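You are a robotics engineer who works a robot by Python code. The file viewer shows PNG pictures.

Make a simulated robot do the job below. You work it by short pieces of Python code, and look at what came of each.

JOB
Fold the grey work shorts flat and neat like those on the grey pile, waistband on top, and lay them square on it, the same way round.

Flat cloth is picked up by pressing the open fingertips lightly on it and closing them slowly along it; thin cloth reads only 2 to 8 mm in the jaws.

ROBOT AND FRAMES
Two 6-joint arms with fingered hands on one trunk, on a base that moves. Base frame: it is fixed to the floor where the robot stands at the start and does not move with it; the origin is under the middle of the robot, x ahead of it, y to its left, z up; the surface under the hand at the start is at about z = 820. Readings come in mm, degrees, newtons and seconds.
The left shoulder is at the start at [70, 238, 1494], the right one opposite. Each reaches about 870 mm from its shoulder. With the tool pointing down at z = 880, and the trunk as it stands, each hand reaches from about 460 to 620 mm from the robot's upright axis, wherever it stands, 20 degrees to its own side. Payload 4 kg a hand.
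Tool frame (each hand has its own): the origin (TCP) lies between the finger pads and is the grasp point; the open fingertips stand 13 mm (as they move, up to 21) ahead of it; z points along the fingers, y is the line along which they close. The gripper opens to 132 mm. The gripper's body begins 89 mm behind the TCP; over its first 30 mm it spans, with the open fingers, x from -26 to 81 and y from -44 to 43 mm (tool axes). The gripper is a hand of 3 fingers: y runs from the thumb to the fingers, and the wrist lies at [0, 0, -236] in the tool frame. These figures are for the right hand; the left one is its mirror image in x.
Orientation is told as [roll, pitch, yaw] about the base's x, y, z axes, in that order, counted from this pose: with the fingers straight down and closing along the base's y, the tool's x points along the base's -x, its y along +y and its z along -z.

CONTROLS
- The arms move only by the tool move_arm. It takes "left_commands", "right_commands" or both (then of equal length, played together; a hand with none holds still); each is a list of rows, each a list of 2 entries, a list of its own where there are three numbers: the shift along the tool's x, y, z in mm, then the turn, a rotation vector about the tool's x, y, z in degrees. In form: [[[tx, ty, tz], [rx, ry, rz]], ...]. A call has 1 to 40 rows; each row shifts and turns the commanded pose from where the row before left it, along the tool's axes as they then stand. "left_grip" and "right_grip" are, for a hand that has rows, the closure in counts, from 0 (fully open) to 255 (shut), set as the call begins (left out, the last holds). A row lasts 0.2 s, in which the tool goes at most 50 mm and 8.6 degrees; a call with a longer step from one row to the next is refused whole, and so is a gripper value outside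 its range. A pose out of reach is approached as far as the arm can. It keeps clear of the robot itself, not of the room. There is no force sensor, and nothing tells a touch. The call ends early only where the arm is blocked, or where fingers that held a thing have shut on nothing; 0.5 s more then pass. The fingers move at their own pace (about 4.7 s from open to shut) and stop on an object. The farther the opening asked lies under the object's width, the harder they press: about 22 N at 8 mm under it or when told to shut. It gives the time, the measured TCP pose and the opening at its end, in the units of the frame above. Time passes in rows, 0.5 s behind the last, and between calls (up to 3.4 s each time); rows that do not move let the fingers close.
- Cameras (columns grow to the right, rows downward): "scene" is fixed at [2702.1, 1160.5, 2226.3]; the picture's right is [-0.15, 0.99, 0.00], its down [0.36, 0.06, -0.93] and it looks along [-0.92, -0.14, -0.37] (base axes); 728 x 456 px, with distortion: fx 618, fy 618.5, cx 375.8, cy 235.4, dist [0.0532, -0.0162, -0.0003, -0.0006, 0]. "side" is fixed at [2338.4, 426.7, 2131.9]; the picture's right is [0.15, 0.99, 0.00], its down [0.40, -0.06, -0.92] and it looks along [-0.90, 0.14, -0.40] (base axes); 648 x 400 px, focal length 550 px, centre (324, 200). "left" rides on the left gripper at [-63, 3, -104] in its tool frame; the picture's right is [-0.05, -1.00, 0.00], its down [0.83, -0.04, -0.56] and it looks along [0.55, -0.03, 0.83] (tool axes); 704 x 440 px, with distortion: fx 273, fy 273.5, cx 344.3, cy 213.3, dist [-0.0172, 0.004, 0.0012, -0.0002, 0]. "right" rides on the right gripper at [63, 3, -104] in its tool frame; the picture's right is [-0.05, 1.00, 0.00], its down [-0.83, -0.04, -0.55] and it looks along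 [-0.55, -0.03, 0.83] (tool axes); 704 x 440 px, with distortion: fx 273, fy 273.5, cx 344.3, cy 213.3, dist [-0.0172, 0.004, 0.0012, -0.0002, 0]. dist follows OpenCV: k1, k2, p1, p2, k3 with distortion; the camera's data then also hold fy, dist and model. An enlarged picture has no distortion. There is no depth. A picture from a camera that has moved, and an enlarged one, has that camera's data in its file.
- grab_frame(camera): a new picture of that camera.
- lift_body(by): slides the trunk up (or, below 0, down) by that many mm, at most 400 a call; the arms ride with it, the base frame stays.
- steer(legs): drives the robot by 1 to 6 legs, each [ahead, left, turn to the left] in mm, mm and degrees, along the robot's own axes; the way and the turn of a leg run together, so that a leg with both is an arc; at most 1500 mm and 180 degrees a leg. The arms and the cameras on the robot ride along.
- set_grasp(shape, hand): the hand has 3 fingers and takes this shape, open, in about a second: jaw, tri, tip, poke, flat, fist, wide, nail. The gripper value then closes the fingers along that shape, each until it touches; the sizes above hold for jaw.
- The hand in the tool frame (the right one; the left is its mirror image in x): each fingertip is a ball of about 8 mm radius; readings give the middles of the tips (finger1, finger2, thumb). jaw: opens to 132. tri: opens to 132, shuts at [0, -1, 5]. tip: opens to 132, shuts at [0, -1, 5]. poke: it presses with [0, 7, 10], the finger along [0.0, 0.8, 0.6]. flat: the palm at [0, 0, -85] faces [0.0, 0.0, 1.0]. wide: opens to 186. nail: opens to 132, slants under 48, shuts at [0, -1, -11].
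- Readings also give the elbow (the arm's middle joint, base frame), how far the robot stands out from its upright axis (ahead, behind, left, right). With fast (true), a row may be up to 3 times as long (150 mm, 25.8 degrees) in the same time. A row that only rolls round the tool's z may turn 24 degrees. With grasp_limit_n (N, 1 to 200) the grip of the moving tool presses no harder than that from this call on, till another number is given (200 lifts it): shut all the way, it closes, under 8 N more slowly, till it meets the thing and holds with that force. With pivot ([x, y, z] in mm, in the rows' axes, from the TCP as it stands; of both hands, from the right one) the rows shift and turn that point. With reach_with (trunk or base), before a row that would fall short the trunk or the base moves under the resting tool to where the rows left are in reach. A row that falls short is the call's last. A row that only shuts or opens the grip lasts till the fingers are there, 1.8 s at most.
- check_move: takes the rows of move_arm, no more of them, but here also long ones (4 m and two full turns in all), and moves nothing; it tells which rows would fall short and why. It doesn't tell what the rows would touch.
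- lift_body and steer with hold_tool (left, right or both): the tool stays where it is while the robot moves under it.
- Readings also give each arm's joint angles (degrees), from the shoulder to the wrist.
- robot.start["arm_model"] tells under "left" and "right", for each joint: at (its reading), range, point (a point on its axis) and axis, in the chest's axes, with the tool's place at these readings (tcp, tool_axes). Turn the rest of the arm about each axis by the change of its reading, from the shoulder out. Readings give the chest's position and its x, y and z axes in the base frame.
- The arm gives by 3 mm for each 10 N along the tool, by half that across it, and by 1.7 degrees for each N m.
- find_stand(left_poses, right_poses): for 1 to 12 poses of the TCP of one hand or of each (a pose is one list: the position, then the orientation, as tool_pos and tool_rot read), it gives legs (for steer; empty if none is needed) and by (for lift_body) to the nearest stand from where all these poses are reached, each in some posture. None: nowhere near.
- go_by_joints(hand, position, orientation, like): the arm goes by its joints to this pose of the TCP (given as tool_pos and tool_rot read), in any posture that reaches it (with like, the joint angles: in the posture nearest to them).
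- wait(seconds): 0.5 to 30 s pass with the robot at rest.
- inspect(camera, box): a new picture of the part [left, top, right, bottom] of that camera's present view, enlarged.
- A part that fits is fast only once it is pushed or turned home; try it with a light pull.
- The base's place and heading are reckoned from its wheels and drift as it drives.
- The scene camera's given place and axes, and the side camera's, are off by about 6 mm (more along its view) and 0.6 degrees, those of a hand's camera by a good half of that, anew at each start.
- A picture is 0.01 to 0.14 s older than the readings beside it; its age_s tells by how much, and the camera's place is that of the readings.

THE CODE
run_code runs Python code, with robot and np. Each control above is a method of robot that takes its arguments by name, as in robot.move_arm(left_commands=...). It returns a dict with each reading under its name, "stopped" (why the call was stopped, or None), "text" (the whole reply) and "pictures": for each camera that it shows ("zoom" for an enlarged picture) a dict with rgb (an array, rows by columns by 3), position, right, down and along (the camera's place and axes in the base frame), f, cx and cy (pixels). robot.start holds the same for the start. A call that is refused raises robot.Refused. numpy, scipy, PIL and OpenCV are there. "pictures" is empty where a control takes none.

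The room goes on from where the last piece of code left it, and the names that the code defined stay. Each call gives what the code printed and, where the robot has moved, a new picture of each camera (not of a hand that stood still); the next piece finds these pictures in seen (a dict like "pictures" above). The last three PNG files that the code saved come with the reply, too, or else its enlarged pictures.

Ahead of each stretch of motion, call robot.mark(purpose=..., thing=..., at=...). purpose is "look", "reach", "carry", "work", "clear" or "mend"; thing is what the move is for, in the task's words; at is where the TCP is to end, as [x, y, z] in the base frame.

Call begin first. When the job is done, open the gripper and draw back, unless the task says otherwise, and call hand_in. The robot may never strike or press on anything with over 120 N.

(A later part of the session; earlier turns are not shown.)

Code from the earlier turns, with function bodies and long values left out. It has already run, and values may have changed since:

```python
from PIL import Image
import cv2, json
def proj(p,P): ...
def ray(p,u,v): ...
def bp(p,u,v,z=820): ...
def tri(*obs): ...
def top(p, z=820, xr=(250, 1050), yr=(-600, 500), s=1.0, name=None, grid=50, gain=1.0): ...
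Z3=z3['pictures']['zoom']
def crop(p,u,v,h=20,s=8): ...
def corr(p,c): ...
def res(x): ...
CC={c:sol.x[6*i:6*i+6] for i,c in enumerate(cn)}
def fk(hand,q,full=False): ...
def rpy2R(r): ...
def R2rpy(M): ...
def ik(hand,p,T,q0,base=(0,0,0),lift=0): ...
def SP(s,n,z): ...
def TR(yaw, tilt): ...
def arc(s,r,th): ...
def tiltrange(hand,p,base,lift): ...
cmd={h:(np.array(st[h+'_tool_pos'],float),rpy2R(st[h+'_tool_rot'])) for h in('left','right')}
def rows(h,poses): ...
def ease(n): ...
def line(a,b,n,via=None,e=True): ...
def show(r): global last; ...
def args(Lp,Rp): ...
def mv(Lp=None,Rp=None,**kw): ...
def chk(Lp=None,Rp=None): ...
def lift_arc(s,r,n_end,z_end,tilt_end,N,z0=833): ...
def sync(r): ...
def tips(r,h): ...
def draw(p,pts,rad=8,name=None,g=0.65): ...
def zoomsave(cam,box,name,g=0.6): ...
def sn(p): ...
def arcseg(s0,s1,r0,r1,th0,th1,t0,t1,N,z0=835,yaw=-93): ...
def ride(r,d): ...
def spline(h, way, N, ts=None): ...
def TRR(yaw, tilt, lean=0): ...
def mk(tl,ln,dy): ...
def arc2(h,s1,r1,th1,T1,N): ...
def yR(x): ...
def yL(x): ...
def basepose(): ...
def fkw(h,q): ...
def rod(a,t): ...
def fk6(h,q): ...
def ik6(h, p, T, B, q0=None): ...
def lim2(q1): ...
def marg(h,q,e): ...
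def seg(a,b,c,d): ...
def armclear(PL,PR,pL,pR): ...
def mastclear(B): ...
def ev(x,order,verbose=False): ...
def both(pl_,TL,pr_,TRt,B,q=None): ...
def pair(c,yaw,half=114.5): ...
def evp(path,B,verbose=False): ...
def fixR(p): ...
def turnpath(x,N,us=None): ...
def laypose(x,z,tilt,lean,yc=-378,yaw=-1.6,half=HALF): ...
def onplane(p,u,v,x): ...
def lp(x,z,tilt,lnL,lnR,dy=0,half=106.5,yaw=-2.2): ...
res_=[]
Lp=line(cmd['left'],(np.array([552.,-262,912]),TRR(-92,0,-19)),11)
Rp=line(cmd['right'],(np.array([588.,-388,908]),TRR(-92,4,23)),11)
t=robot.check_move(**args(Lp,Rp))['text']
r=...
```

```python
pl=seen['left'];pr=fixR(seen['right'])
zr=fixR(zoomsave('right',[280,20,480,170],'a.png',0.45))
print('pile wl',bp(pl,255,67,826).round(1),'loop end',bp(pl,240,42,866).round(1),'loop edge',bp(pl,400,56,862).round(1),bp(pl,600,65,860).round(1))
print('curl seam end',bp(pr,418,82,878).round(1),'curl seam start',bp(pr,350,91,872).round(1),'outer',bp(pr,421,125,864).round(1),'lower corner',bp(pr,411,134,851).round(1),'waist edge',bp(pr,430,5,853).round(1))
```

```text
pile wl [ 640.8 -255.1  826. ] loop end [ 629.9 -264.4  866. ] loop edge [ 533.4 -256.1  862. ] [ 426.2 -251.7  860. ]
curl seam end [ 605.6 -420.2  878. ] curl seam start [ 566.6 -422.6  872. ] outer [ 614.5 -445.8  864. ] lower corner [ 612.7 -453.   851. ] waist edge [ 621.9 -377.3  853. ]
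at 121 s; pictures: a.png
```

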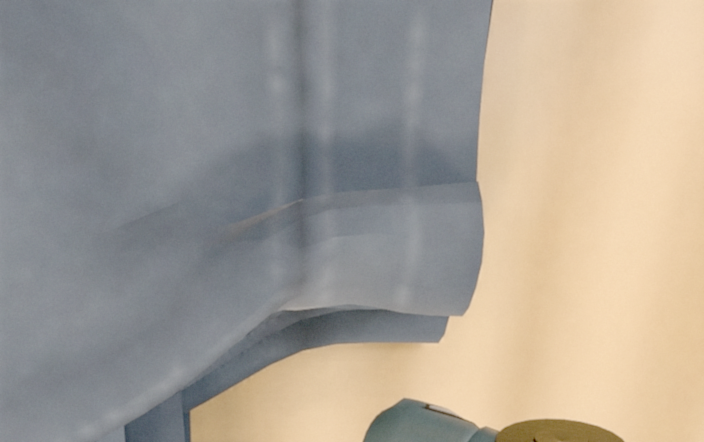

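```python
robot.mark(purpose='work',thing='press the seam fold flat and smooth the curled waistband corner',at=[585,-452,870])
TLp=TRR(-92,0,-26);TRp=TRR(-92,2,23)
Lp=spline('left',[([551,-255,915],TRR(-92,2,-23)),([549,-281,895],TLp),([549,-282,869],TLp)],16,[7,11,16])
Rp=spline('right',[([578,-408,915],TRR(-92,3,21)),([585,-391,897],TRp),([585,-391,874],TRp)],16,[7,11,16])
t=robot.check_move(**args(Lp,Rp))['text'];print(t)
if t.startswith('every'):
    r=mv(Lp,Rp,left_grip=70,right_grip=228)
    pa=corr(zoomsave('scene',[60,305,150,360],'a.png',0.45),CC['scene'])
```

```text
every row is in reach
left fingertips at the last pose, as now bent (base frame): [[571.0, -295.0, 870.0], [572.0, -274.0, 860.0], [523.0, -282.0, 866.0]]
right fingertips at the last pose, as now bent (base frame): [[607.0, -379.0, 876.0], [607.0, -401.0, 867.0], [560.0, -389.0, 870.0]]
t 125.2 stopped None base [31.9, -317.9, -1.8] chest [35.6, -318.6, 1493.2]
  left [548.7, -282.8, 872.8] [0.8, -26.0, -92.3] err [-0.3 -0.8  3.8] open 94.0 [[-13.1, 55.3, 5.3], [12.3, 55.2, 5.4], [-0.2, -57.2, 3.5]] [23.0, -8.5, 0.0, 48.3, 19.2, -70.3, -3.4]
  right [583.6, -391.6, 875.5] [2.6, 23.0, -91.2] err [-1.4 -0.6  1.5] open 13.6 [[12.1, 14.4, 5.2], [-11.4, 14.5, 4.8], [0.8, -15.8, 3.9]] [32.0, -8.7, 0.0, 35.3, 17.2, -64.3, -2.8]
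at 125 s; pictures: scene, right, left, side, a.png
```

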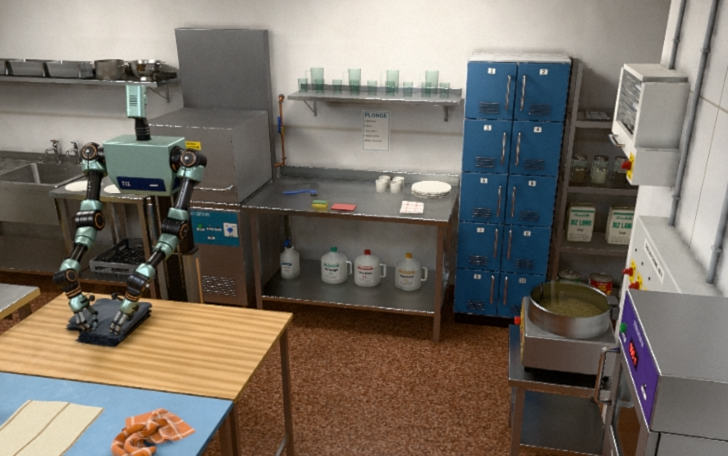

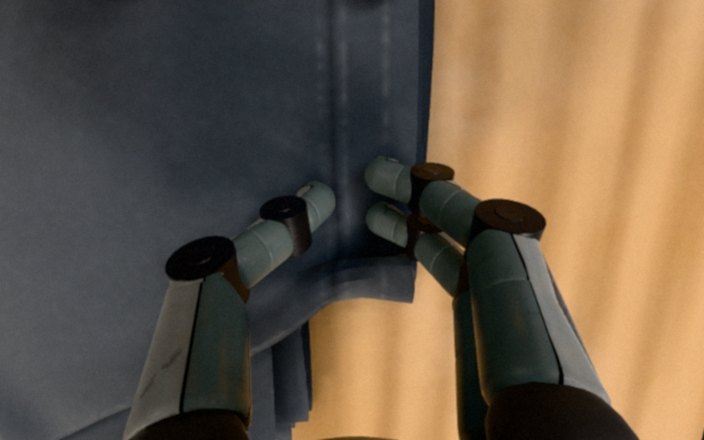

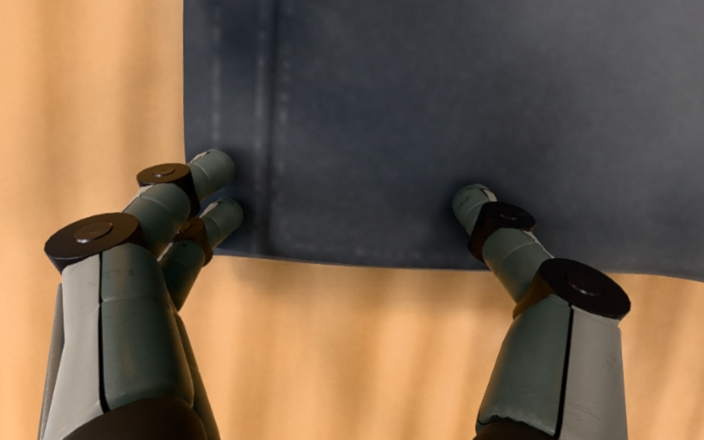

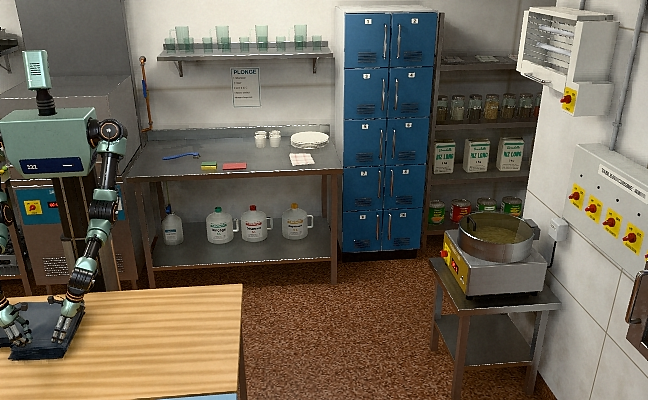

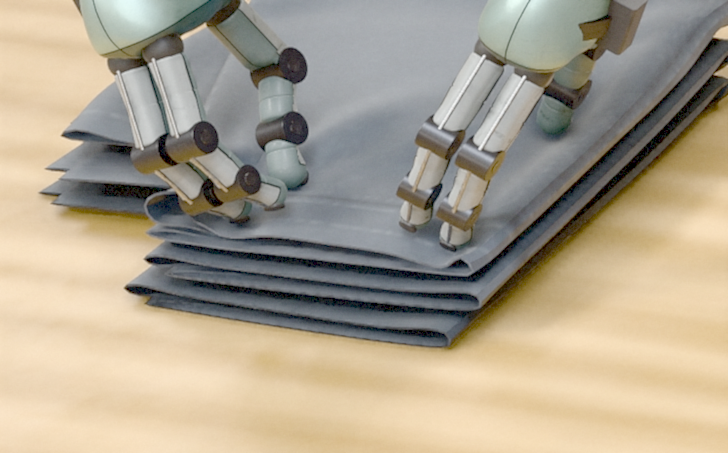

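```python
Rp=spline('right',[([585,-415,873],TRR(-92,2,21)),([585,-440,871.5],TRR(-92,2,18)),([585,-452,871],TRR(-92,2,17))],12,[5,9.5,12])
t=robot.check_move(**args(None,Rp))['text'];print(t)
if t.startswith('every'):
    r=mv(None,Rp)
    pa=corr(zoomsave('scene',[60,305,150,360],'a.png',0.45),CC['scene']);zoomsave('right',[230,100,480,330],'b.png',0.45)
```

```text
every row is in reach
right fingertips at the last pose, as now bent (base frame): [[600.0, -440.0, 871.0], [599.0, -463.0, 864.0], [568.0, -451.0, 868.0]]
t 128.1 stopped None base [31.9, -317.9, -1.8] chest [35.7, -318.8, 1493.1]
  left [548.5, -282.6, 873.1] [0.9, -26.0, -92.3] err [-0.5 -0.6  4.1] open 96.6 [[-13.1, 55.3, 5.3], [11.1, 56.1, 6.1], [-0.2, -56.2, 4.4]] [22.8, -8.5, 0.0, 48.6, 19.2, -70.4, -3.4]
  right [584.2, -453.0, 872.0] [2.4, 17.0, -91.3] err [-0.8 -1.   1. ] open 14.0 [[12.1, 14.4, 5.2], [-11.4, 14.5, 4.8], [0.8, -15.8, 3.9]] [30.5, -5.1, 0.0, 39.6, 13.5, -67.6, -2.6]
at 128 s; pictures: scene, right, side, a.png, b.png
```

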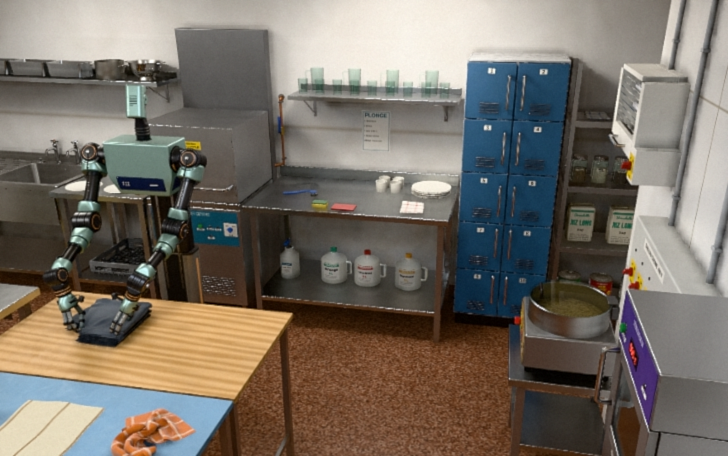

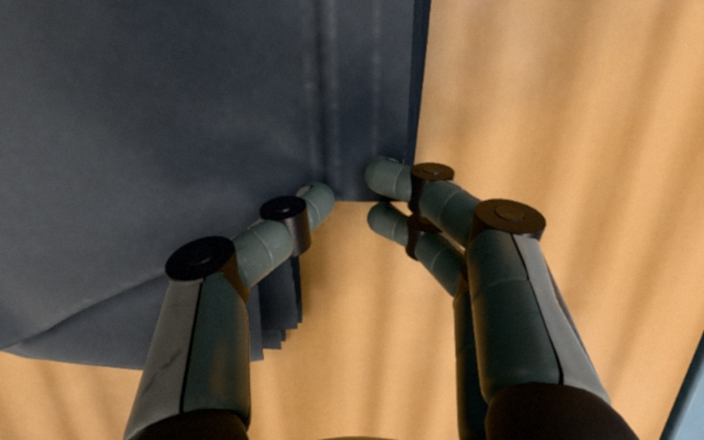

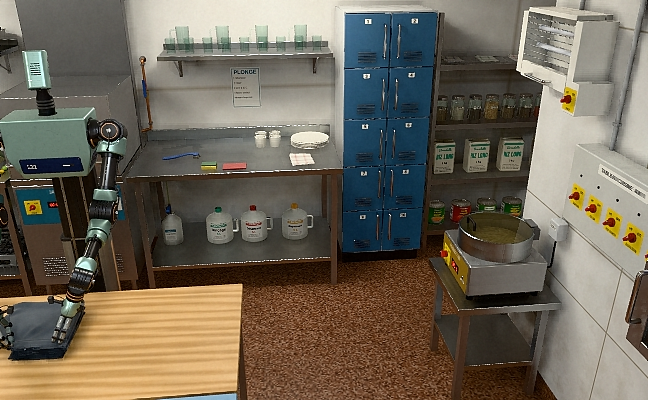

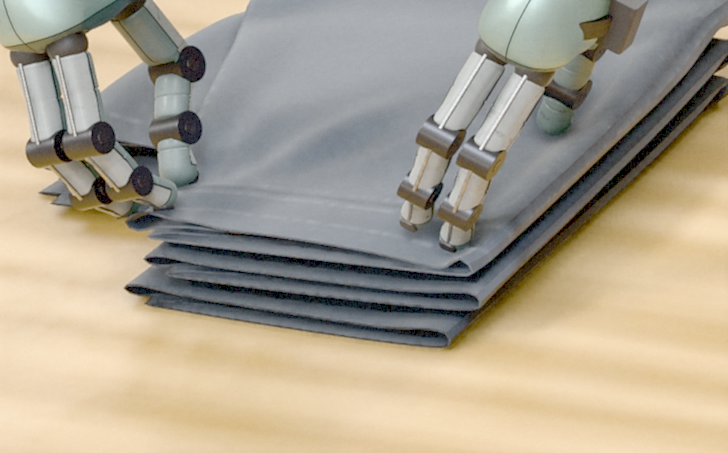

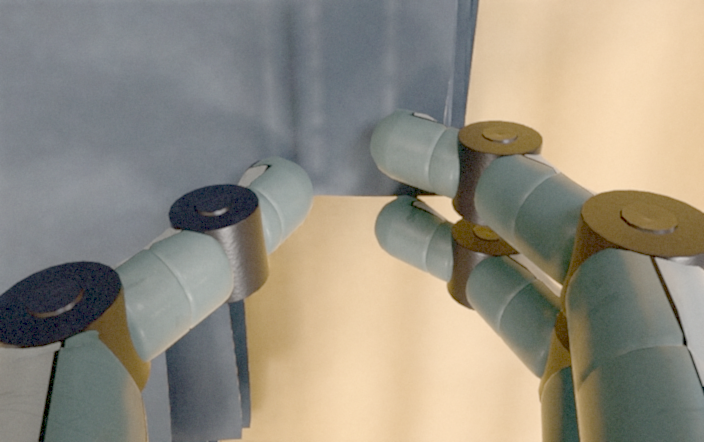

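```python
robot.mark(purpose='clear',thing='folded shorts on the grey pile',at=[570,-490,930])
Lp=spline('left',[([549,-280,890],TLp),([540,-235,935],TRR(-92,2,-18))],9,[4,9])
Rp=spline('right',[([585,-462,888],TRR(-92,2,16)),([570,-495,932],TRR(-92,2,11))],9,[4,9])
t=robot.check_move(**args(Lp,Rp))['text'];print(t)
if t.startswith('every'):
    r=mv(Lp,Rp)
    pa=corr(zoomsave('scene',[50,285,170,360],'a.png',0.45),CC['scene']);pb=corr(zoomsave('side',[0,285,120,370],'b.png',0.45),CC['side'])
```

```text
every row is in reach
left fingertips at the last pose, as now bent (base frame): [[593.0, -249.0, 936.0], [595.0, -227.0, 928.0], [482.0, -234.0, 929.0]]
right fingertips at the last pose, as now bent (base frame): [[584.0, -483.0, 931.0], [584.0, -507.0, 926.0], [553.0, -494.0, 928.0]]
t 131.0 stopped None base [31.9, -317.9, -1.8] chest [36.9, -318.9, 1493.1]
  left [538.2, -235.0, 935.3] [2.1, -18.1, -92.7] err [-1.8  0.   0.3] open 95.8 [[-13.1, 55.3, 5.3], [11.5, 56.0, 4.2], [-0.1, -57.3, 3.0]] [14.2, -8.6, 0.0, 75.2, 9.7, -86.9, 1.1]
  right [567.8, -495.6, 932.3] [2.1, 10.9, -91.5] err [-2.2 -0.6  0.3] open 13.6 [[12.1, 14.4, 5.2], [-11.4, 14.5, 4.8], [0.8, -15.8, 3.9]] [21.4, -4.0, 0.0, 66.5, 7.1, -85.5, 0.8]
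at 131 s; pictures: scene, right, left, side, a.png, b.png
```

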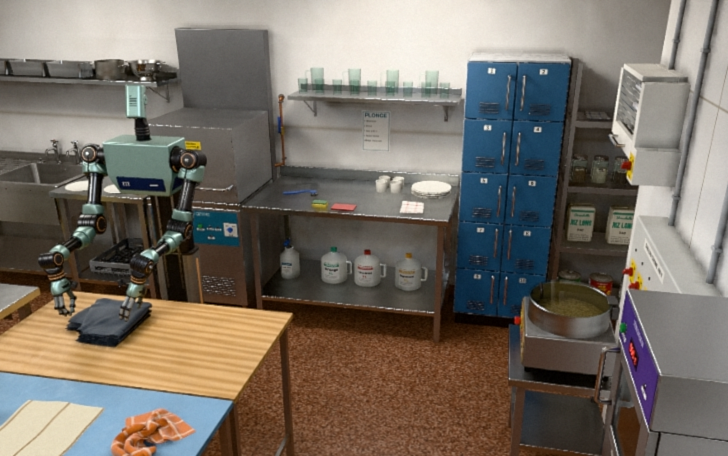

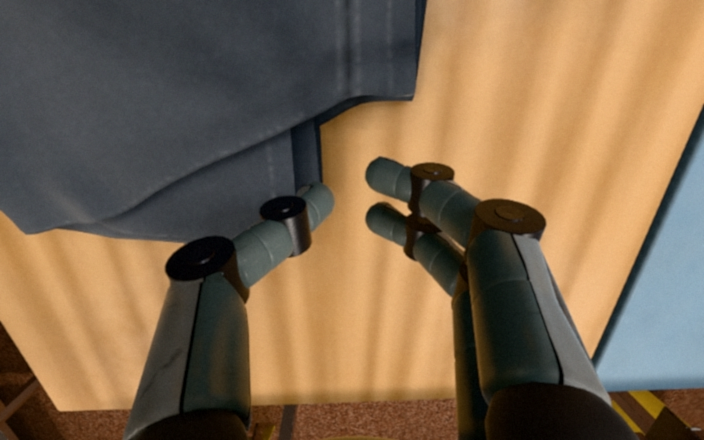

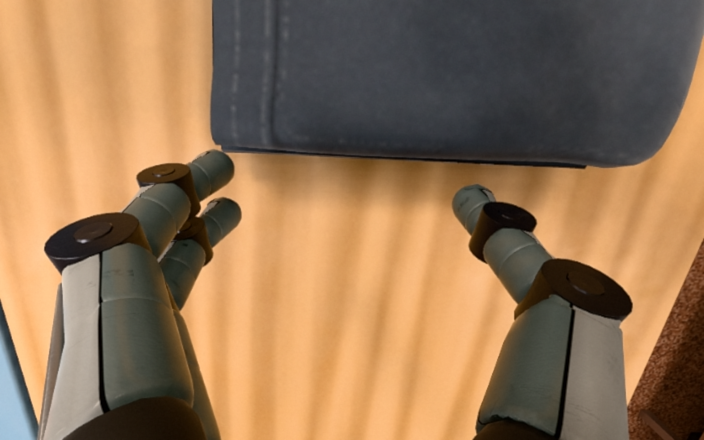

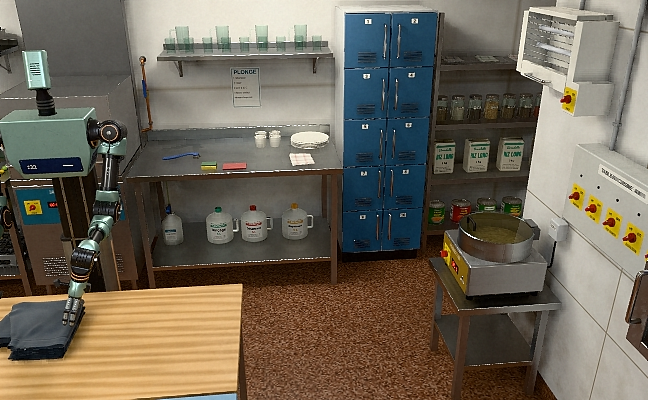

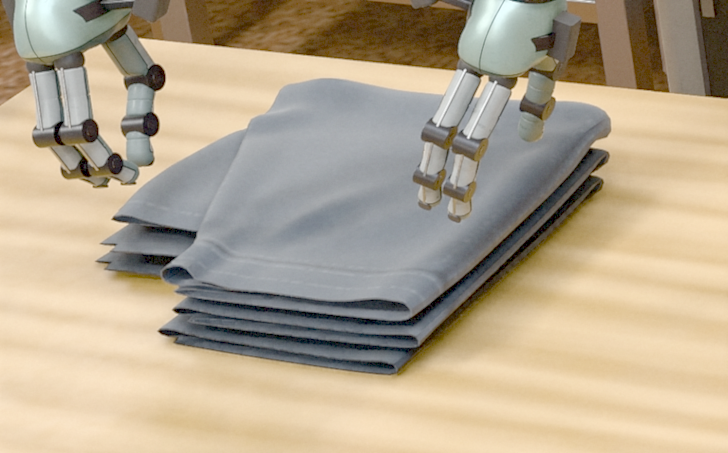

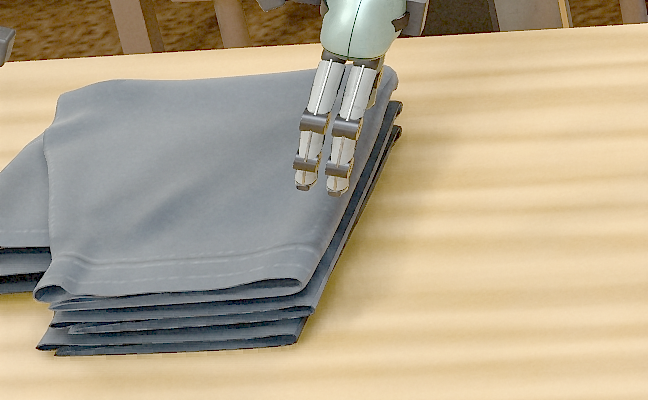

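```python
for nm,u,v in[('right hump',322,79),('mid',430,96),('left hump',575,101),('left end',611,124),('right end',283,87)]:
    print(nm,[onplane(pa,u,v,x).tolist() for x in(350,365,380)])
print('right hump',tri((pa,322,79),(pb,105,80)))
print('waist',tri((pa,413,308),(pb,305,286)),tri((pa,385,299),(pb,275,278)),tri((pa,161,276),(pb,33,293)),tri((pa,177,266),(pb,50,285)))
zl=zoomsave('left',[500,0,704,200],'a.png',0.45);zr=zoomsave('right',[0,60,300,280],'b.png',0.45);zs=zoomsave('scene',[105,293,160,345],'c.png',0.45)
```

```text
right hump [[350.0, -474.0, 879.0], [365.0, -464.0, 888.0], [380.0, -453.0, 896.0]]
mid [[350.0, -386.0, 872.0], [365.0, -376.0, 881.0], [380.0, -366.0, 889.0]]
left hump [[350.0, -266.0, 878.0], [365.0, -257.0, 887.0], [380.0, -248.0, 895.0]]
left end [[350.0, -240.0, 861.0], [365.0, -231.0, 870.0], [380.0, -222.0, 878.0]]
right end [[350.0, -508.0, 869.0], [365.0, -498.0, 878.0], [380.0, -487.0, 886.0]]
right hump (array([ 358.2, -468. ,  884.4]), [0.7, 0.7])
waist (array([ 632.4, -240.6,  864. ]), [1.9, 1.9]) (array([ 626. , -263.8,  867. ]), [0.1, 0.1]) (array([ 611.8, -442.3,  861.1]), [1.2, 1.2]) (array([ 615.9, -426.2,  871.6]), [0.2, 0.2])
at 131 s; pictures: a.png, b.png, c.png
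```

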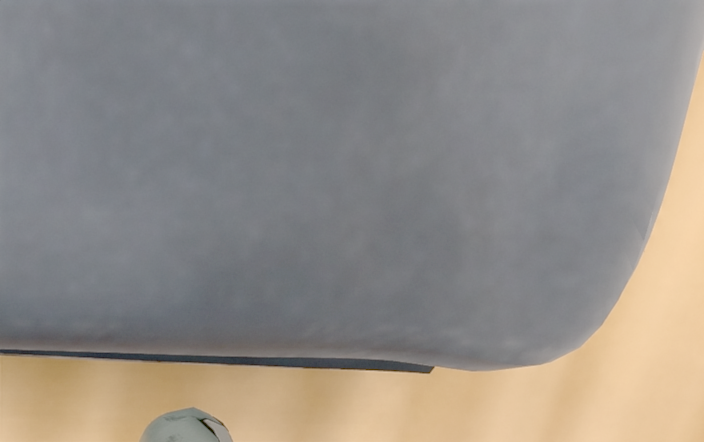

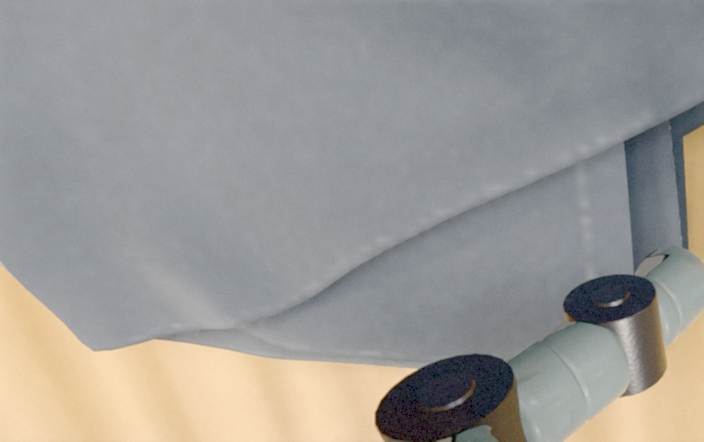

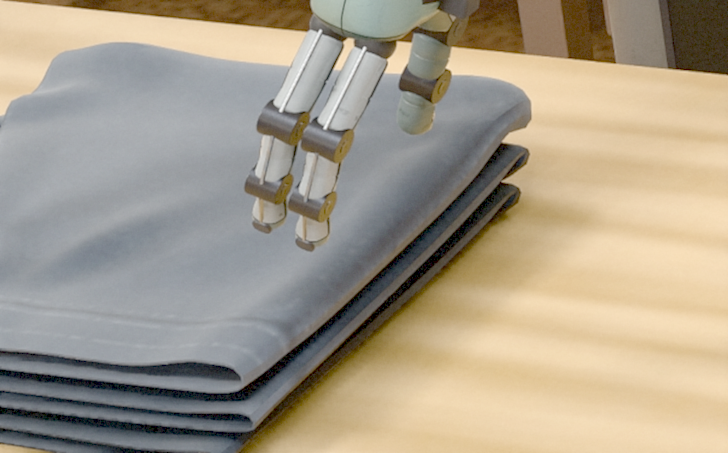

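```python
robot.mark(purpose='work',thing='press the cross fold of the shorts flat',at=[376,-478,873])
r=robot.steer(legs=[[-195,-55,0]]);sync(r)
```

```text
t 133.2 stopped None base [-165.7, -366.8, -1.9] chest [-167.2, -367.6, 1493.1]
  left [335.0, -283.3, 936.3] [2.2, -18.0, -92.7] err [0. 0. 0.] open 95.8 [[-13.1, 55.3, 5.3], [11.5, 56.0, 4.2], [-0.1, -57.3, 3.0]] [14.2, -8.6, 0.0, 75.2, 9.7, -86.9, 1.1]
  right [364.8, -543.7, 933.0] [2.2, 10.9, -91.4] err [0. 0. 0.] open 13.6 [[12.1, 14.4, 5.2], [-11.4, 14.5, 4.8], [0.8, -15.8, 3.9]] [21.4, -4.0, 0.0, 66.5, 7.1, -85.5, 0.8]
at 133 s; pictures: scene, right, left, side
```

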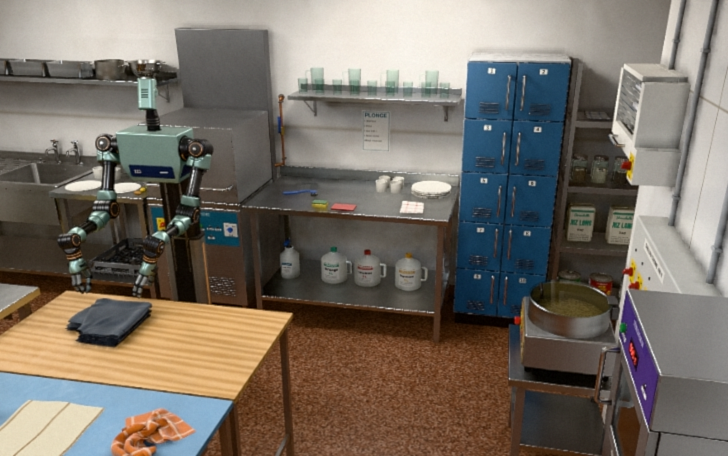

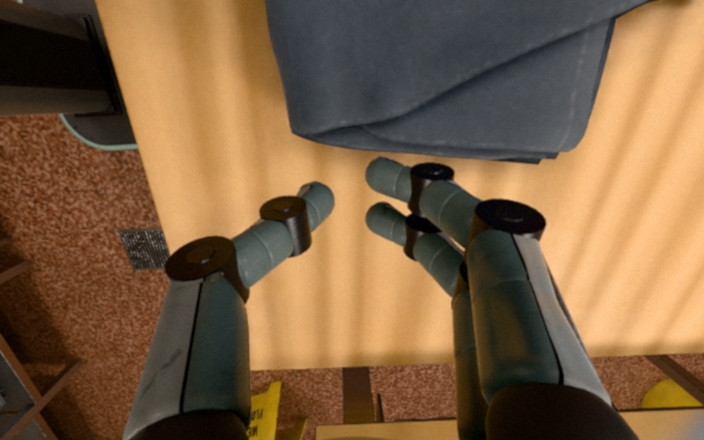

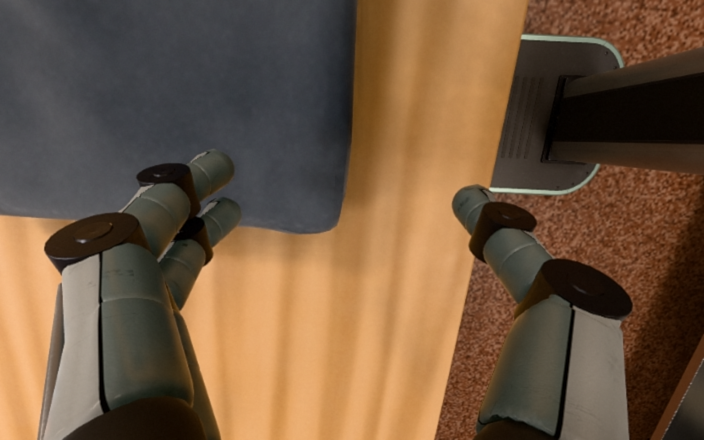

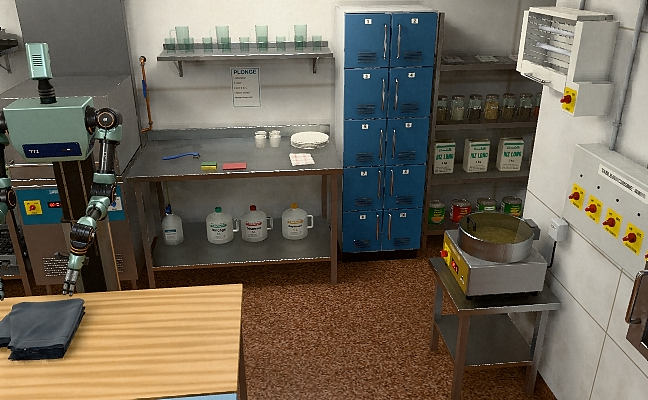

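```python
pl=seen['left'];pr=fixR(seen['right'])
eL=bp(pl,349,160,865);cL=bp(pl,335,229,862);eR=bp(pr,280,70,865);cR=bp(pr,292,132,862);print(eL.round(),cL.round(),eR.round(),cR.round())
xL=eL[0]+29-56;xR=eR[0]+27+16;yl=cL[1]-45;yr=cR[1]+52;print(xL,yl,xR,yr)
TLp=TRR(-92,0,-16);TRp=TRR(-92,0,12)
Lp=spline('left',[([xL,yl,905],TLp),([xL,yl,873.5],TLp)],11,[5,11]);Rp=spline('right',[([xR,yr-3,908],TRp),([xR,yr,872.5],TRp)],11,[5,11])
Lp+=[Lp[-1]]*4;Rp+=[Rp[-1]]*4
t=robot.check_move(**args(Lp,Rp))['text'];print(t)
if t.startswith('every'):
    r=mv(Lp,Rp)
    pa=corr(zoomsave('scene',[50,285,170,360],'a.png',0.45),CC['scene'])
```

```text
[ 334. -297.  865.] [ 344. -246.  862.] [ 332. -482.  865.] [ 333. -517.  862.]
307.11137467390546 -291.1344657450289 374.7512050480795 -465.3622388049512
left hand would fall short: row 3, 4, 5 (row 3: the arm would meet the robot's body; short by 9.0 mm and 1.0 degrees; no clear posture reaches the last pose from here; it does with the base 0.0 mm ahead and -100.0 to the left; it does with the tool turned by [-11.0, -10.0, 3.0] degrees about the base axes; with reach_with the robot looks for a place from which the rows are in reach)
left fingertips at the last pose, as now bent (base frame): [[363.0, -306.0, 871.0], [365.0, -282.0, 865.0], [252.0, -290.0, 869.0]]
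right fingertips at the last pose, as now bent (base frame): [[392.0, -453.0, 870.0], [391.0, -476.0, 865.0], [361.0, -463.0, 868.0]]
at 133 s; pictures: scene, side
```

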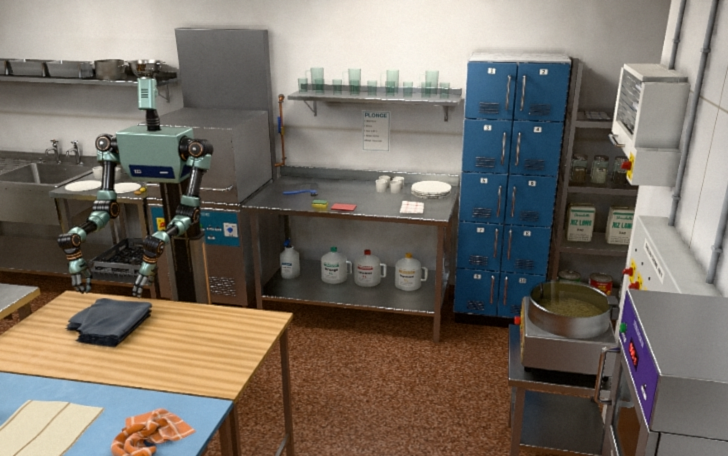

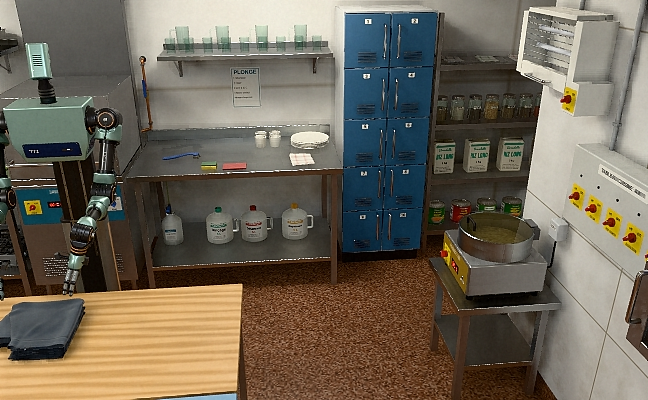

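```python
c3=corr(Z3,CC['scene'])
print('pile lower: waist left',bp(c3,371,361,822).round(),'fold left',bp(c3,578,168,830).round(),'hem',bp(c3,59,247,826).round(),bp(c3,68,255,822).round())
print('pile upper: waist left',bp(c3,390,332,838).round(),'fold left',bp(c3,585,139,842).round(),'hem',bp(c3,65,229,839).round(),bp(c3,73,238,835).round())
pa=corr(zoomsave('scene',[50,285,170,360],'a.png',0.45),CC['scene']);pb=corr(zoomsave('side',[0,285,120,370],'b.png',0.45),CC['side'])
print('ours hem outer',bp(pa,111,218,852).round())
print('R cam: our hem',bp(pr,614,20,852).round(),bp(pr,584,140,852).round(),' pile hem corners',bp(pr,557,157,840).round(),bp(pr,540,163,838).round())
print('R cam fold edge',[bp(pr,u,v,865).round().tolist() for u,v in[(266,2),(280,70),(291,128)]])
print('L cam fold edge',[bp(pl,u,v,865).round().tolist() for u,v in[(357,2),(353,100),(346,180),(338,225)]],'left edge',bp(pl,20,216,858).round(),bp(pl,300,233,860).round())
ours=np.array([[350,-238],[339,-300],[338,-470],[340,-510],[440,-528],[528,-538],[530,-470],[570,-445],[612,-442],[632,-240]]);pile=np.array([[364,-236],[356,-504],[400,-515],[552,-529],[552,-452],[580,-434],[622,-432],[632,-239]])
def mask(P,d=(0,0)):
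    m=np.zeros((500,500),np.uint8);cv2.fillPoly(m,[np.round(P+d-[250,-600]).astype(np.int32)],1);return m>0
for dx in(0,8,14):
    a,b=mask(ours,(dx,0)),mask(pile);print(dx,'IoU',round((a&b).sum()/(a|b).sum(),3),'centre',(np.argwhere(a).mean(0)-np.argwhere(b).mean(0))[::-1].round(1))
```

```text
pile lower: waist left [ 647. -248.  822.] fold left [ 387. -231.  830.] hem [ 549. -542.  826.] [ 552. -534.  822.]
pile upper: waist left [ 634. -239.  838.] fold left [ 365. -236.  842.] hem [ 545. -537.  839.] [ 550. -529.  835.]
ours hem outer [ 530. -537.  852.]
R cam: our hem [ 538. -469.  852.] [ 537. -541.  852.]  pile hem corners [ 529. -555.  840.] [ 518. -559.  838.]
R cam fold edge [[330.0, -448.0, 865.0], [332.0, -482.0, 865.0], [333.0, -515.0, 865.0]]
L cam fold edge [[331.0, -390.0, 865.0], [332.0, -335.0, 865.0], [336.0, -283.0, 865.0], [341.0, -250.0, 865.0]] left edge [ 590. -250.  858.] [ 370. -242.  860.]
0 IoU 0.867 centre [-12.8  -2.1]
8 IoU 0.902 centre [-4.8 -2.1]
14 IoU 0.913 centre [ 1.2 -2.1]
at 133 s; pictures: a.png, b.png
```

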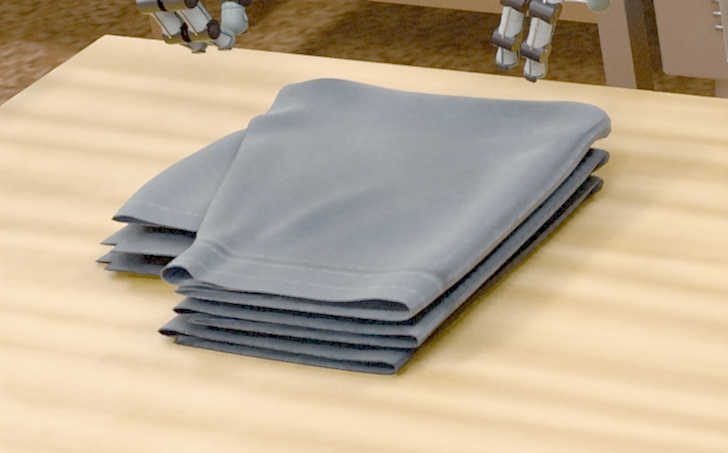

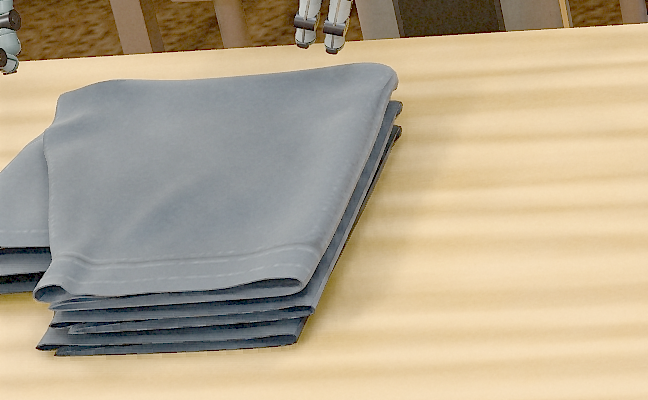

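```python
robot.mark(purpose='work',thing='press the cross fold flat and square the shorts on the pile',at=[450,-457,873])
r=robot.steer(legs=[[78,6,0]]);sync(r)
TLp=TRR(-92,0.5,-12);TRp=TRR(-92,0.5,12)
Lp=spline('left',[([440,-301,912],TLp),([440,-302,873.5],TLp)],23,[15,23]);Rp=spline('right',[([435,-458,912],TRp),([435,-457,873.5],TRp)],23,[15,23])
t=robot.check_move(**args(Lp,Rp))['text'];print(t)
if t.startswith('every'):
    r=mv(Lp,Rp,left_grip=0,right_grip=0)
    pa=corr(zoomsave('scene',[50,285,170,360],'a.png',0.45),CC['scene'])
```

```text
t 134.9 stopped None base [-91.2, -362.7, -1.8] chest [-82.0, -363.6, 1493.0]
  left [418.0, -279.3, 934.1] [1.9, -18.1, -92.6] err [0. 0. 0.] open 95.8 [[-13.1, 55.3, 5.3], [11.5, 56.0, 4.2], [-0.1, -57.3, 3.0]] [14.2, -8.6, 0.0, 75.3, 9.7, -86.9, 1.1]
  right [447.1, -540.5, 930.5] [1.9, 10.9, -91.5] err [0. 0. 0.] open 13.6 [[12.1, 14.4, 5.2], [-11.4, 14.5, 4.8], [0.8, -15.8, 3.9]] [21.4, -4.0, 0.0, 66.6, 7.1, -85.6, 0.8]
left hand would fall short: row 4 (row 4: the arm would meet the robot's body; short by 3.0 mm and 0.0 degrees; another posture of the arm reaches the last pose; with reach_with the robot looks for a place from which the rows are in reach)
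right hand would fall short: row 8, 9, 10, 11, 12 (row 8: the arm would meet the robot's body; short by 5.0 mm and 0.0 degrees; no clear posture reaches the last pose from here; it does with the base 71.0 mm ahead and 71.0 to the left; it does with the tool turned by [10.0, -11.0, -2.0] degrees about the base axes; with reach_with the robot looks for a place from which the rows are in reach)
left fingertips at the last pose, as now bent (base frame): [[493.0, -316.0, 873.0], [495.0, -293.0, 868.0], [381.0, -300.0, 870.0]]
right fingertips at the last pose, as now bent (base frame): [[448.0, -445.0, 873.0], [447.0, -468.0, 868.0], [417.0, -456.0, 871.0]]
at 135 s; pictures: scene, right, left, side
```

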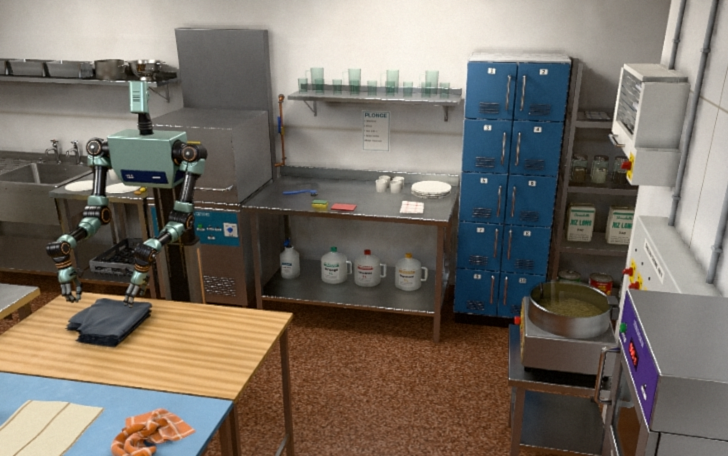

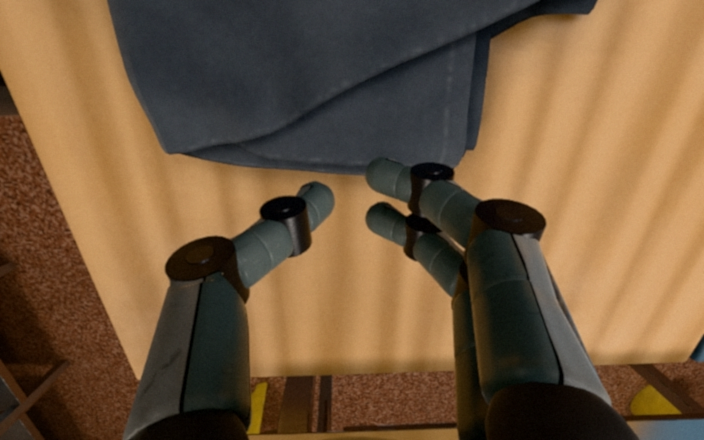

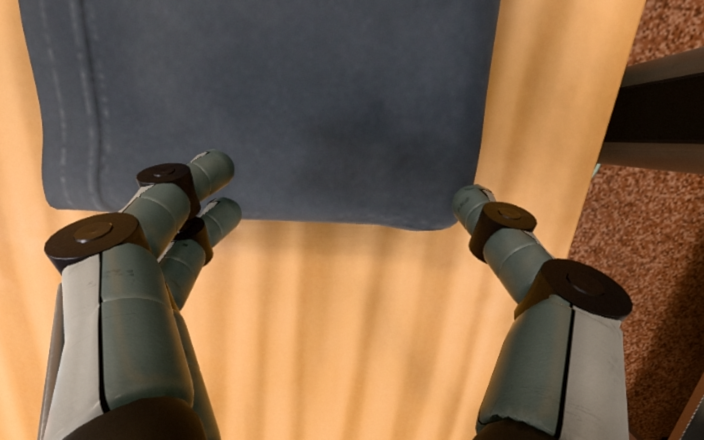

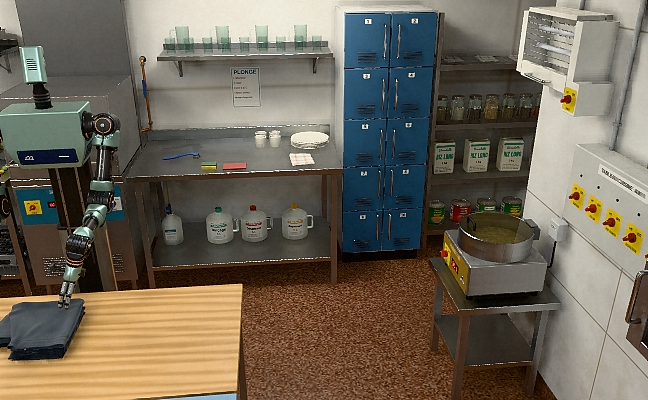

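```python
pl=seen['left'];pr=fixR(seen['right'])
print('fold',bp(pl,488,90,865).round(),bp(pr,137,90,865).round(),'hem',bp(pr,470,90,852).round())
ok=False
for ln,lh in[(18,21),(20,23),(22,26)]:
    Lp=spline('left',[([440,-299,912],TRR(-92,0.5,-lh)),([440,-300,875],TRR(-92,0.5,-ln))],23,[15,23]);Rp=spline('right',[([436,-462,912],TRR(-92,0.5,lh)),([436,-459,875],TRR(-92,0.5,ln))],23,[15,23])
    t=robot.check_move(**args(Lp,Rp))['text'];print(ln,t[:200])
    if t.startswith('every'):ok=True;break
if ok:
    r=mv(Lp,Rp,left_grip=0,right_grip=0)
    pa=corr(zoomsave('scene',[50,285,170,360],'a.png',0.45),CC['scene'])
```

```text
fold [ 330. -338.  865.] [ 328. -482.  865.] hem [ 532. -499.  852.]
18 every row is in reach
left fingertips at the last pose, as now bent (base frame): [[493.0, -314.0, 876.0], [494.0, -292.0, 869.0], [381.0, -299.0, 872.0]]
right fingertips at the last pose, as now ben
t 140.7 stopped None base [-91.6, -362.7, -1.8] chest [-87.1, -363.5, 1493.1]
  left [437.4, -299.8, 877.1] [1.0, -17.8, -92.3] err [-2.6  0.2  2.1] open 130.6 [[-11.3, 73.4, 4.2], [11.9, 74.1, 5.0], [0.1, -75.2, 3.9]] [23.9, -8.9, 0.0, 50.3, 10.1, -72.6, 0.3]
  right [433.3, -459.0, 876.5] [0.5, 18.1, -91.9] err [-2.7  0.   1.5] open 131.4 [[11.3, 73.8, 5.7], [-12.8, 74.4, 5.2], [0.1, -75.3, 4.0]] [24.6, -9.0, 0.0, 49.1, 10.4, -72.3, 0.7]
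at 141 s; pictures: scene, right, left, side, a.png
```

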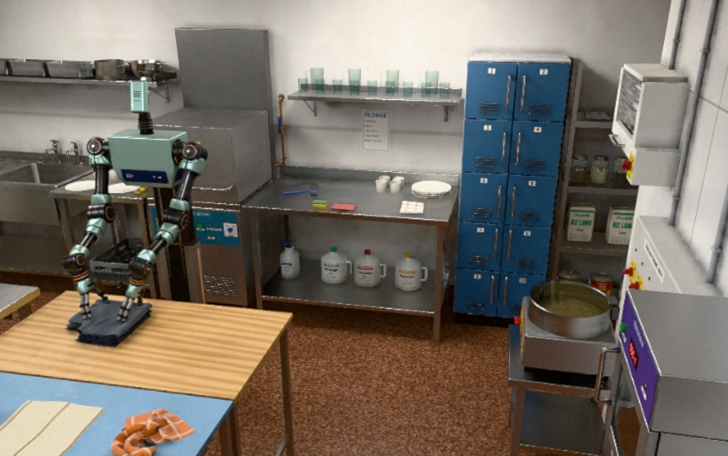

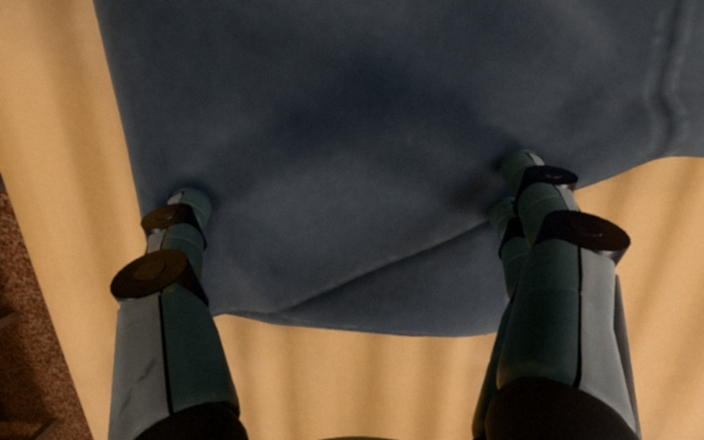

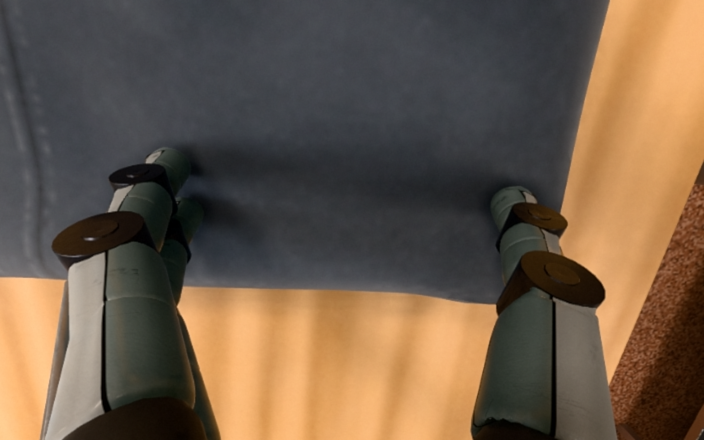

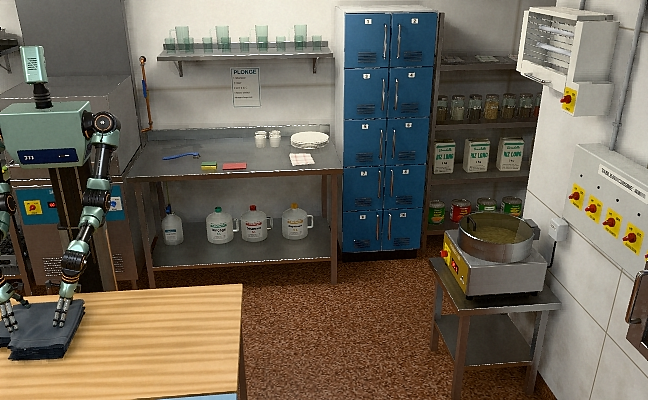

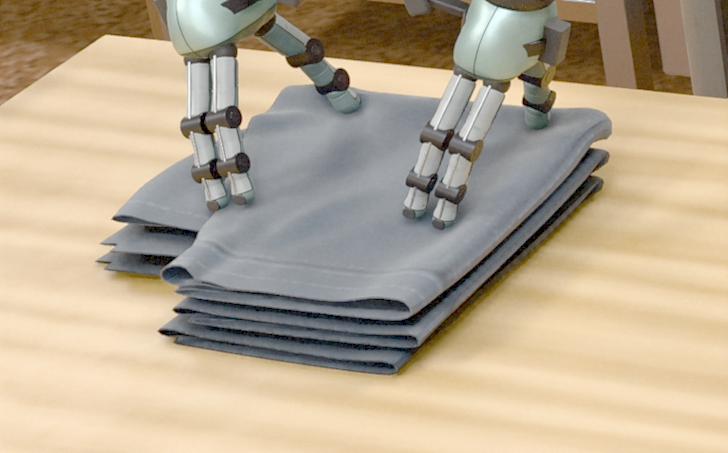

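```python
ref=pa
TL_,TR_=cmd['left'][1],cmd['right'][1];pL_,pR_=cmd['left'][0].copy(),cmd['right'][0].copy()
fw=np.array([1,-0.03,0])
Lp=spline('left',[(pL_-[0,0,3.5],TL_),(pL_-[0,0,3.5]+7*fw,TL_)],8,[3,8]);Rp=spline('right',[(pR_-[0,0,3.5],TR_),(pR_-[0,0,3.5]+7*fw,TR_)],8,[3,8])
r=mv(Lp,Rp)
pa=corr(zoomsave('scene',[50,285,170,360],'a.png',0.45),CC['scene'])
def overlay(a,b,name):
    g=lambda p:(255*(p['rgb'].mean(2)/255.)**0.5).astype(np.uint8)
    Image.fromarray(np.dstack([g(a),g(b),g(b)])).resize((1456,906),Image.BICUBIC).save(name)
overlay(ref,pa,'b.png')
```

```text
t 142.8 stopped None base [-91.6, -362.7, -1.8] chest [-88.1, -363.6, 1493.1]
  left [443.8, -300.2, 873.5] [0.9, -17.8, -92.3] err [-3.2  0.   2. ] open 131.2 [[-11.3, 73.4, 4.2], [11.1, 73.7, 4.8], [-0.3, -76.1, 4.2]] [26.4, -8.7, 0.0, 45.7, 10.6, -70.6, 0.0]
  right [441.1, -459.2, 874.1] [0.6, 18.1, -91.9] err [-1.9  0.   2.6] open 131.8 [[11.3, 73.8, 5.7], [-12.8, 72.4, 6.1], [-0.2, -76.0, 3.9]] [27.2, -8.7, 0.0, 44.5, 10.9, -70.3, 0.4]
at 143 s; pictures: scene, right, left, side, a.png, b.png
```

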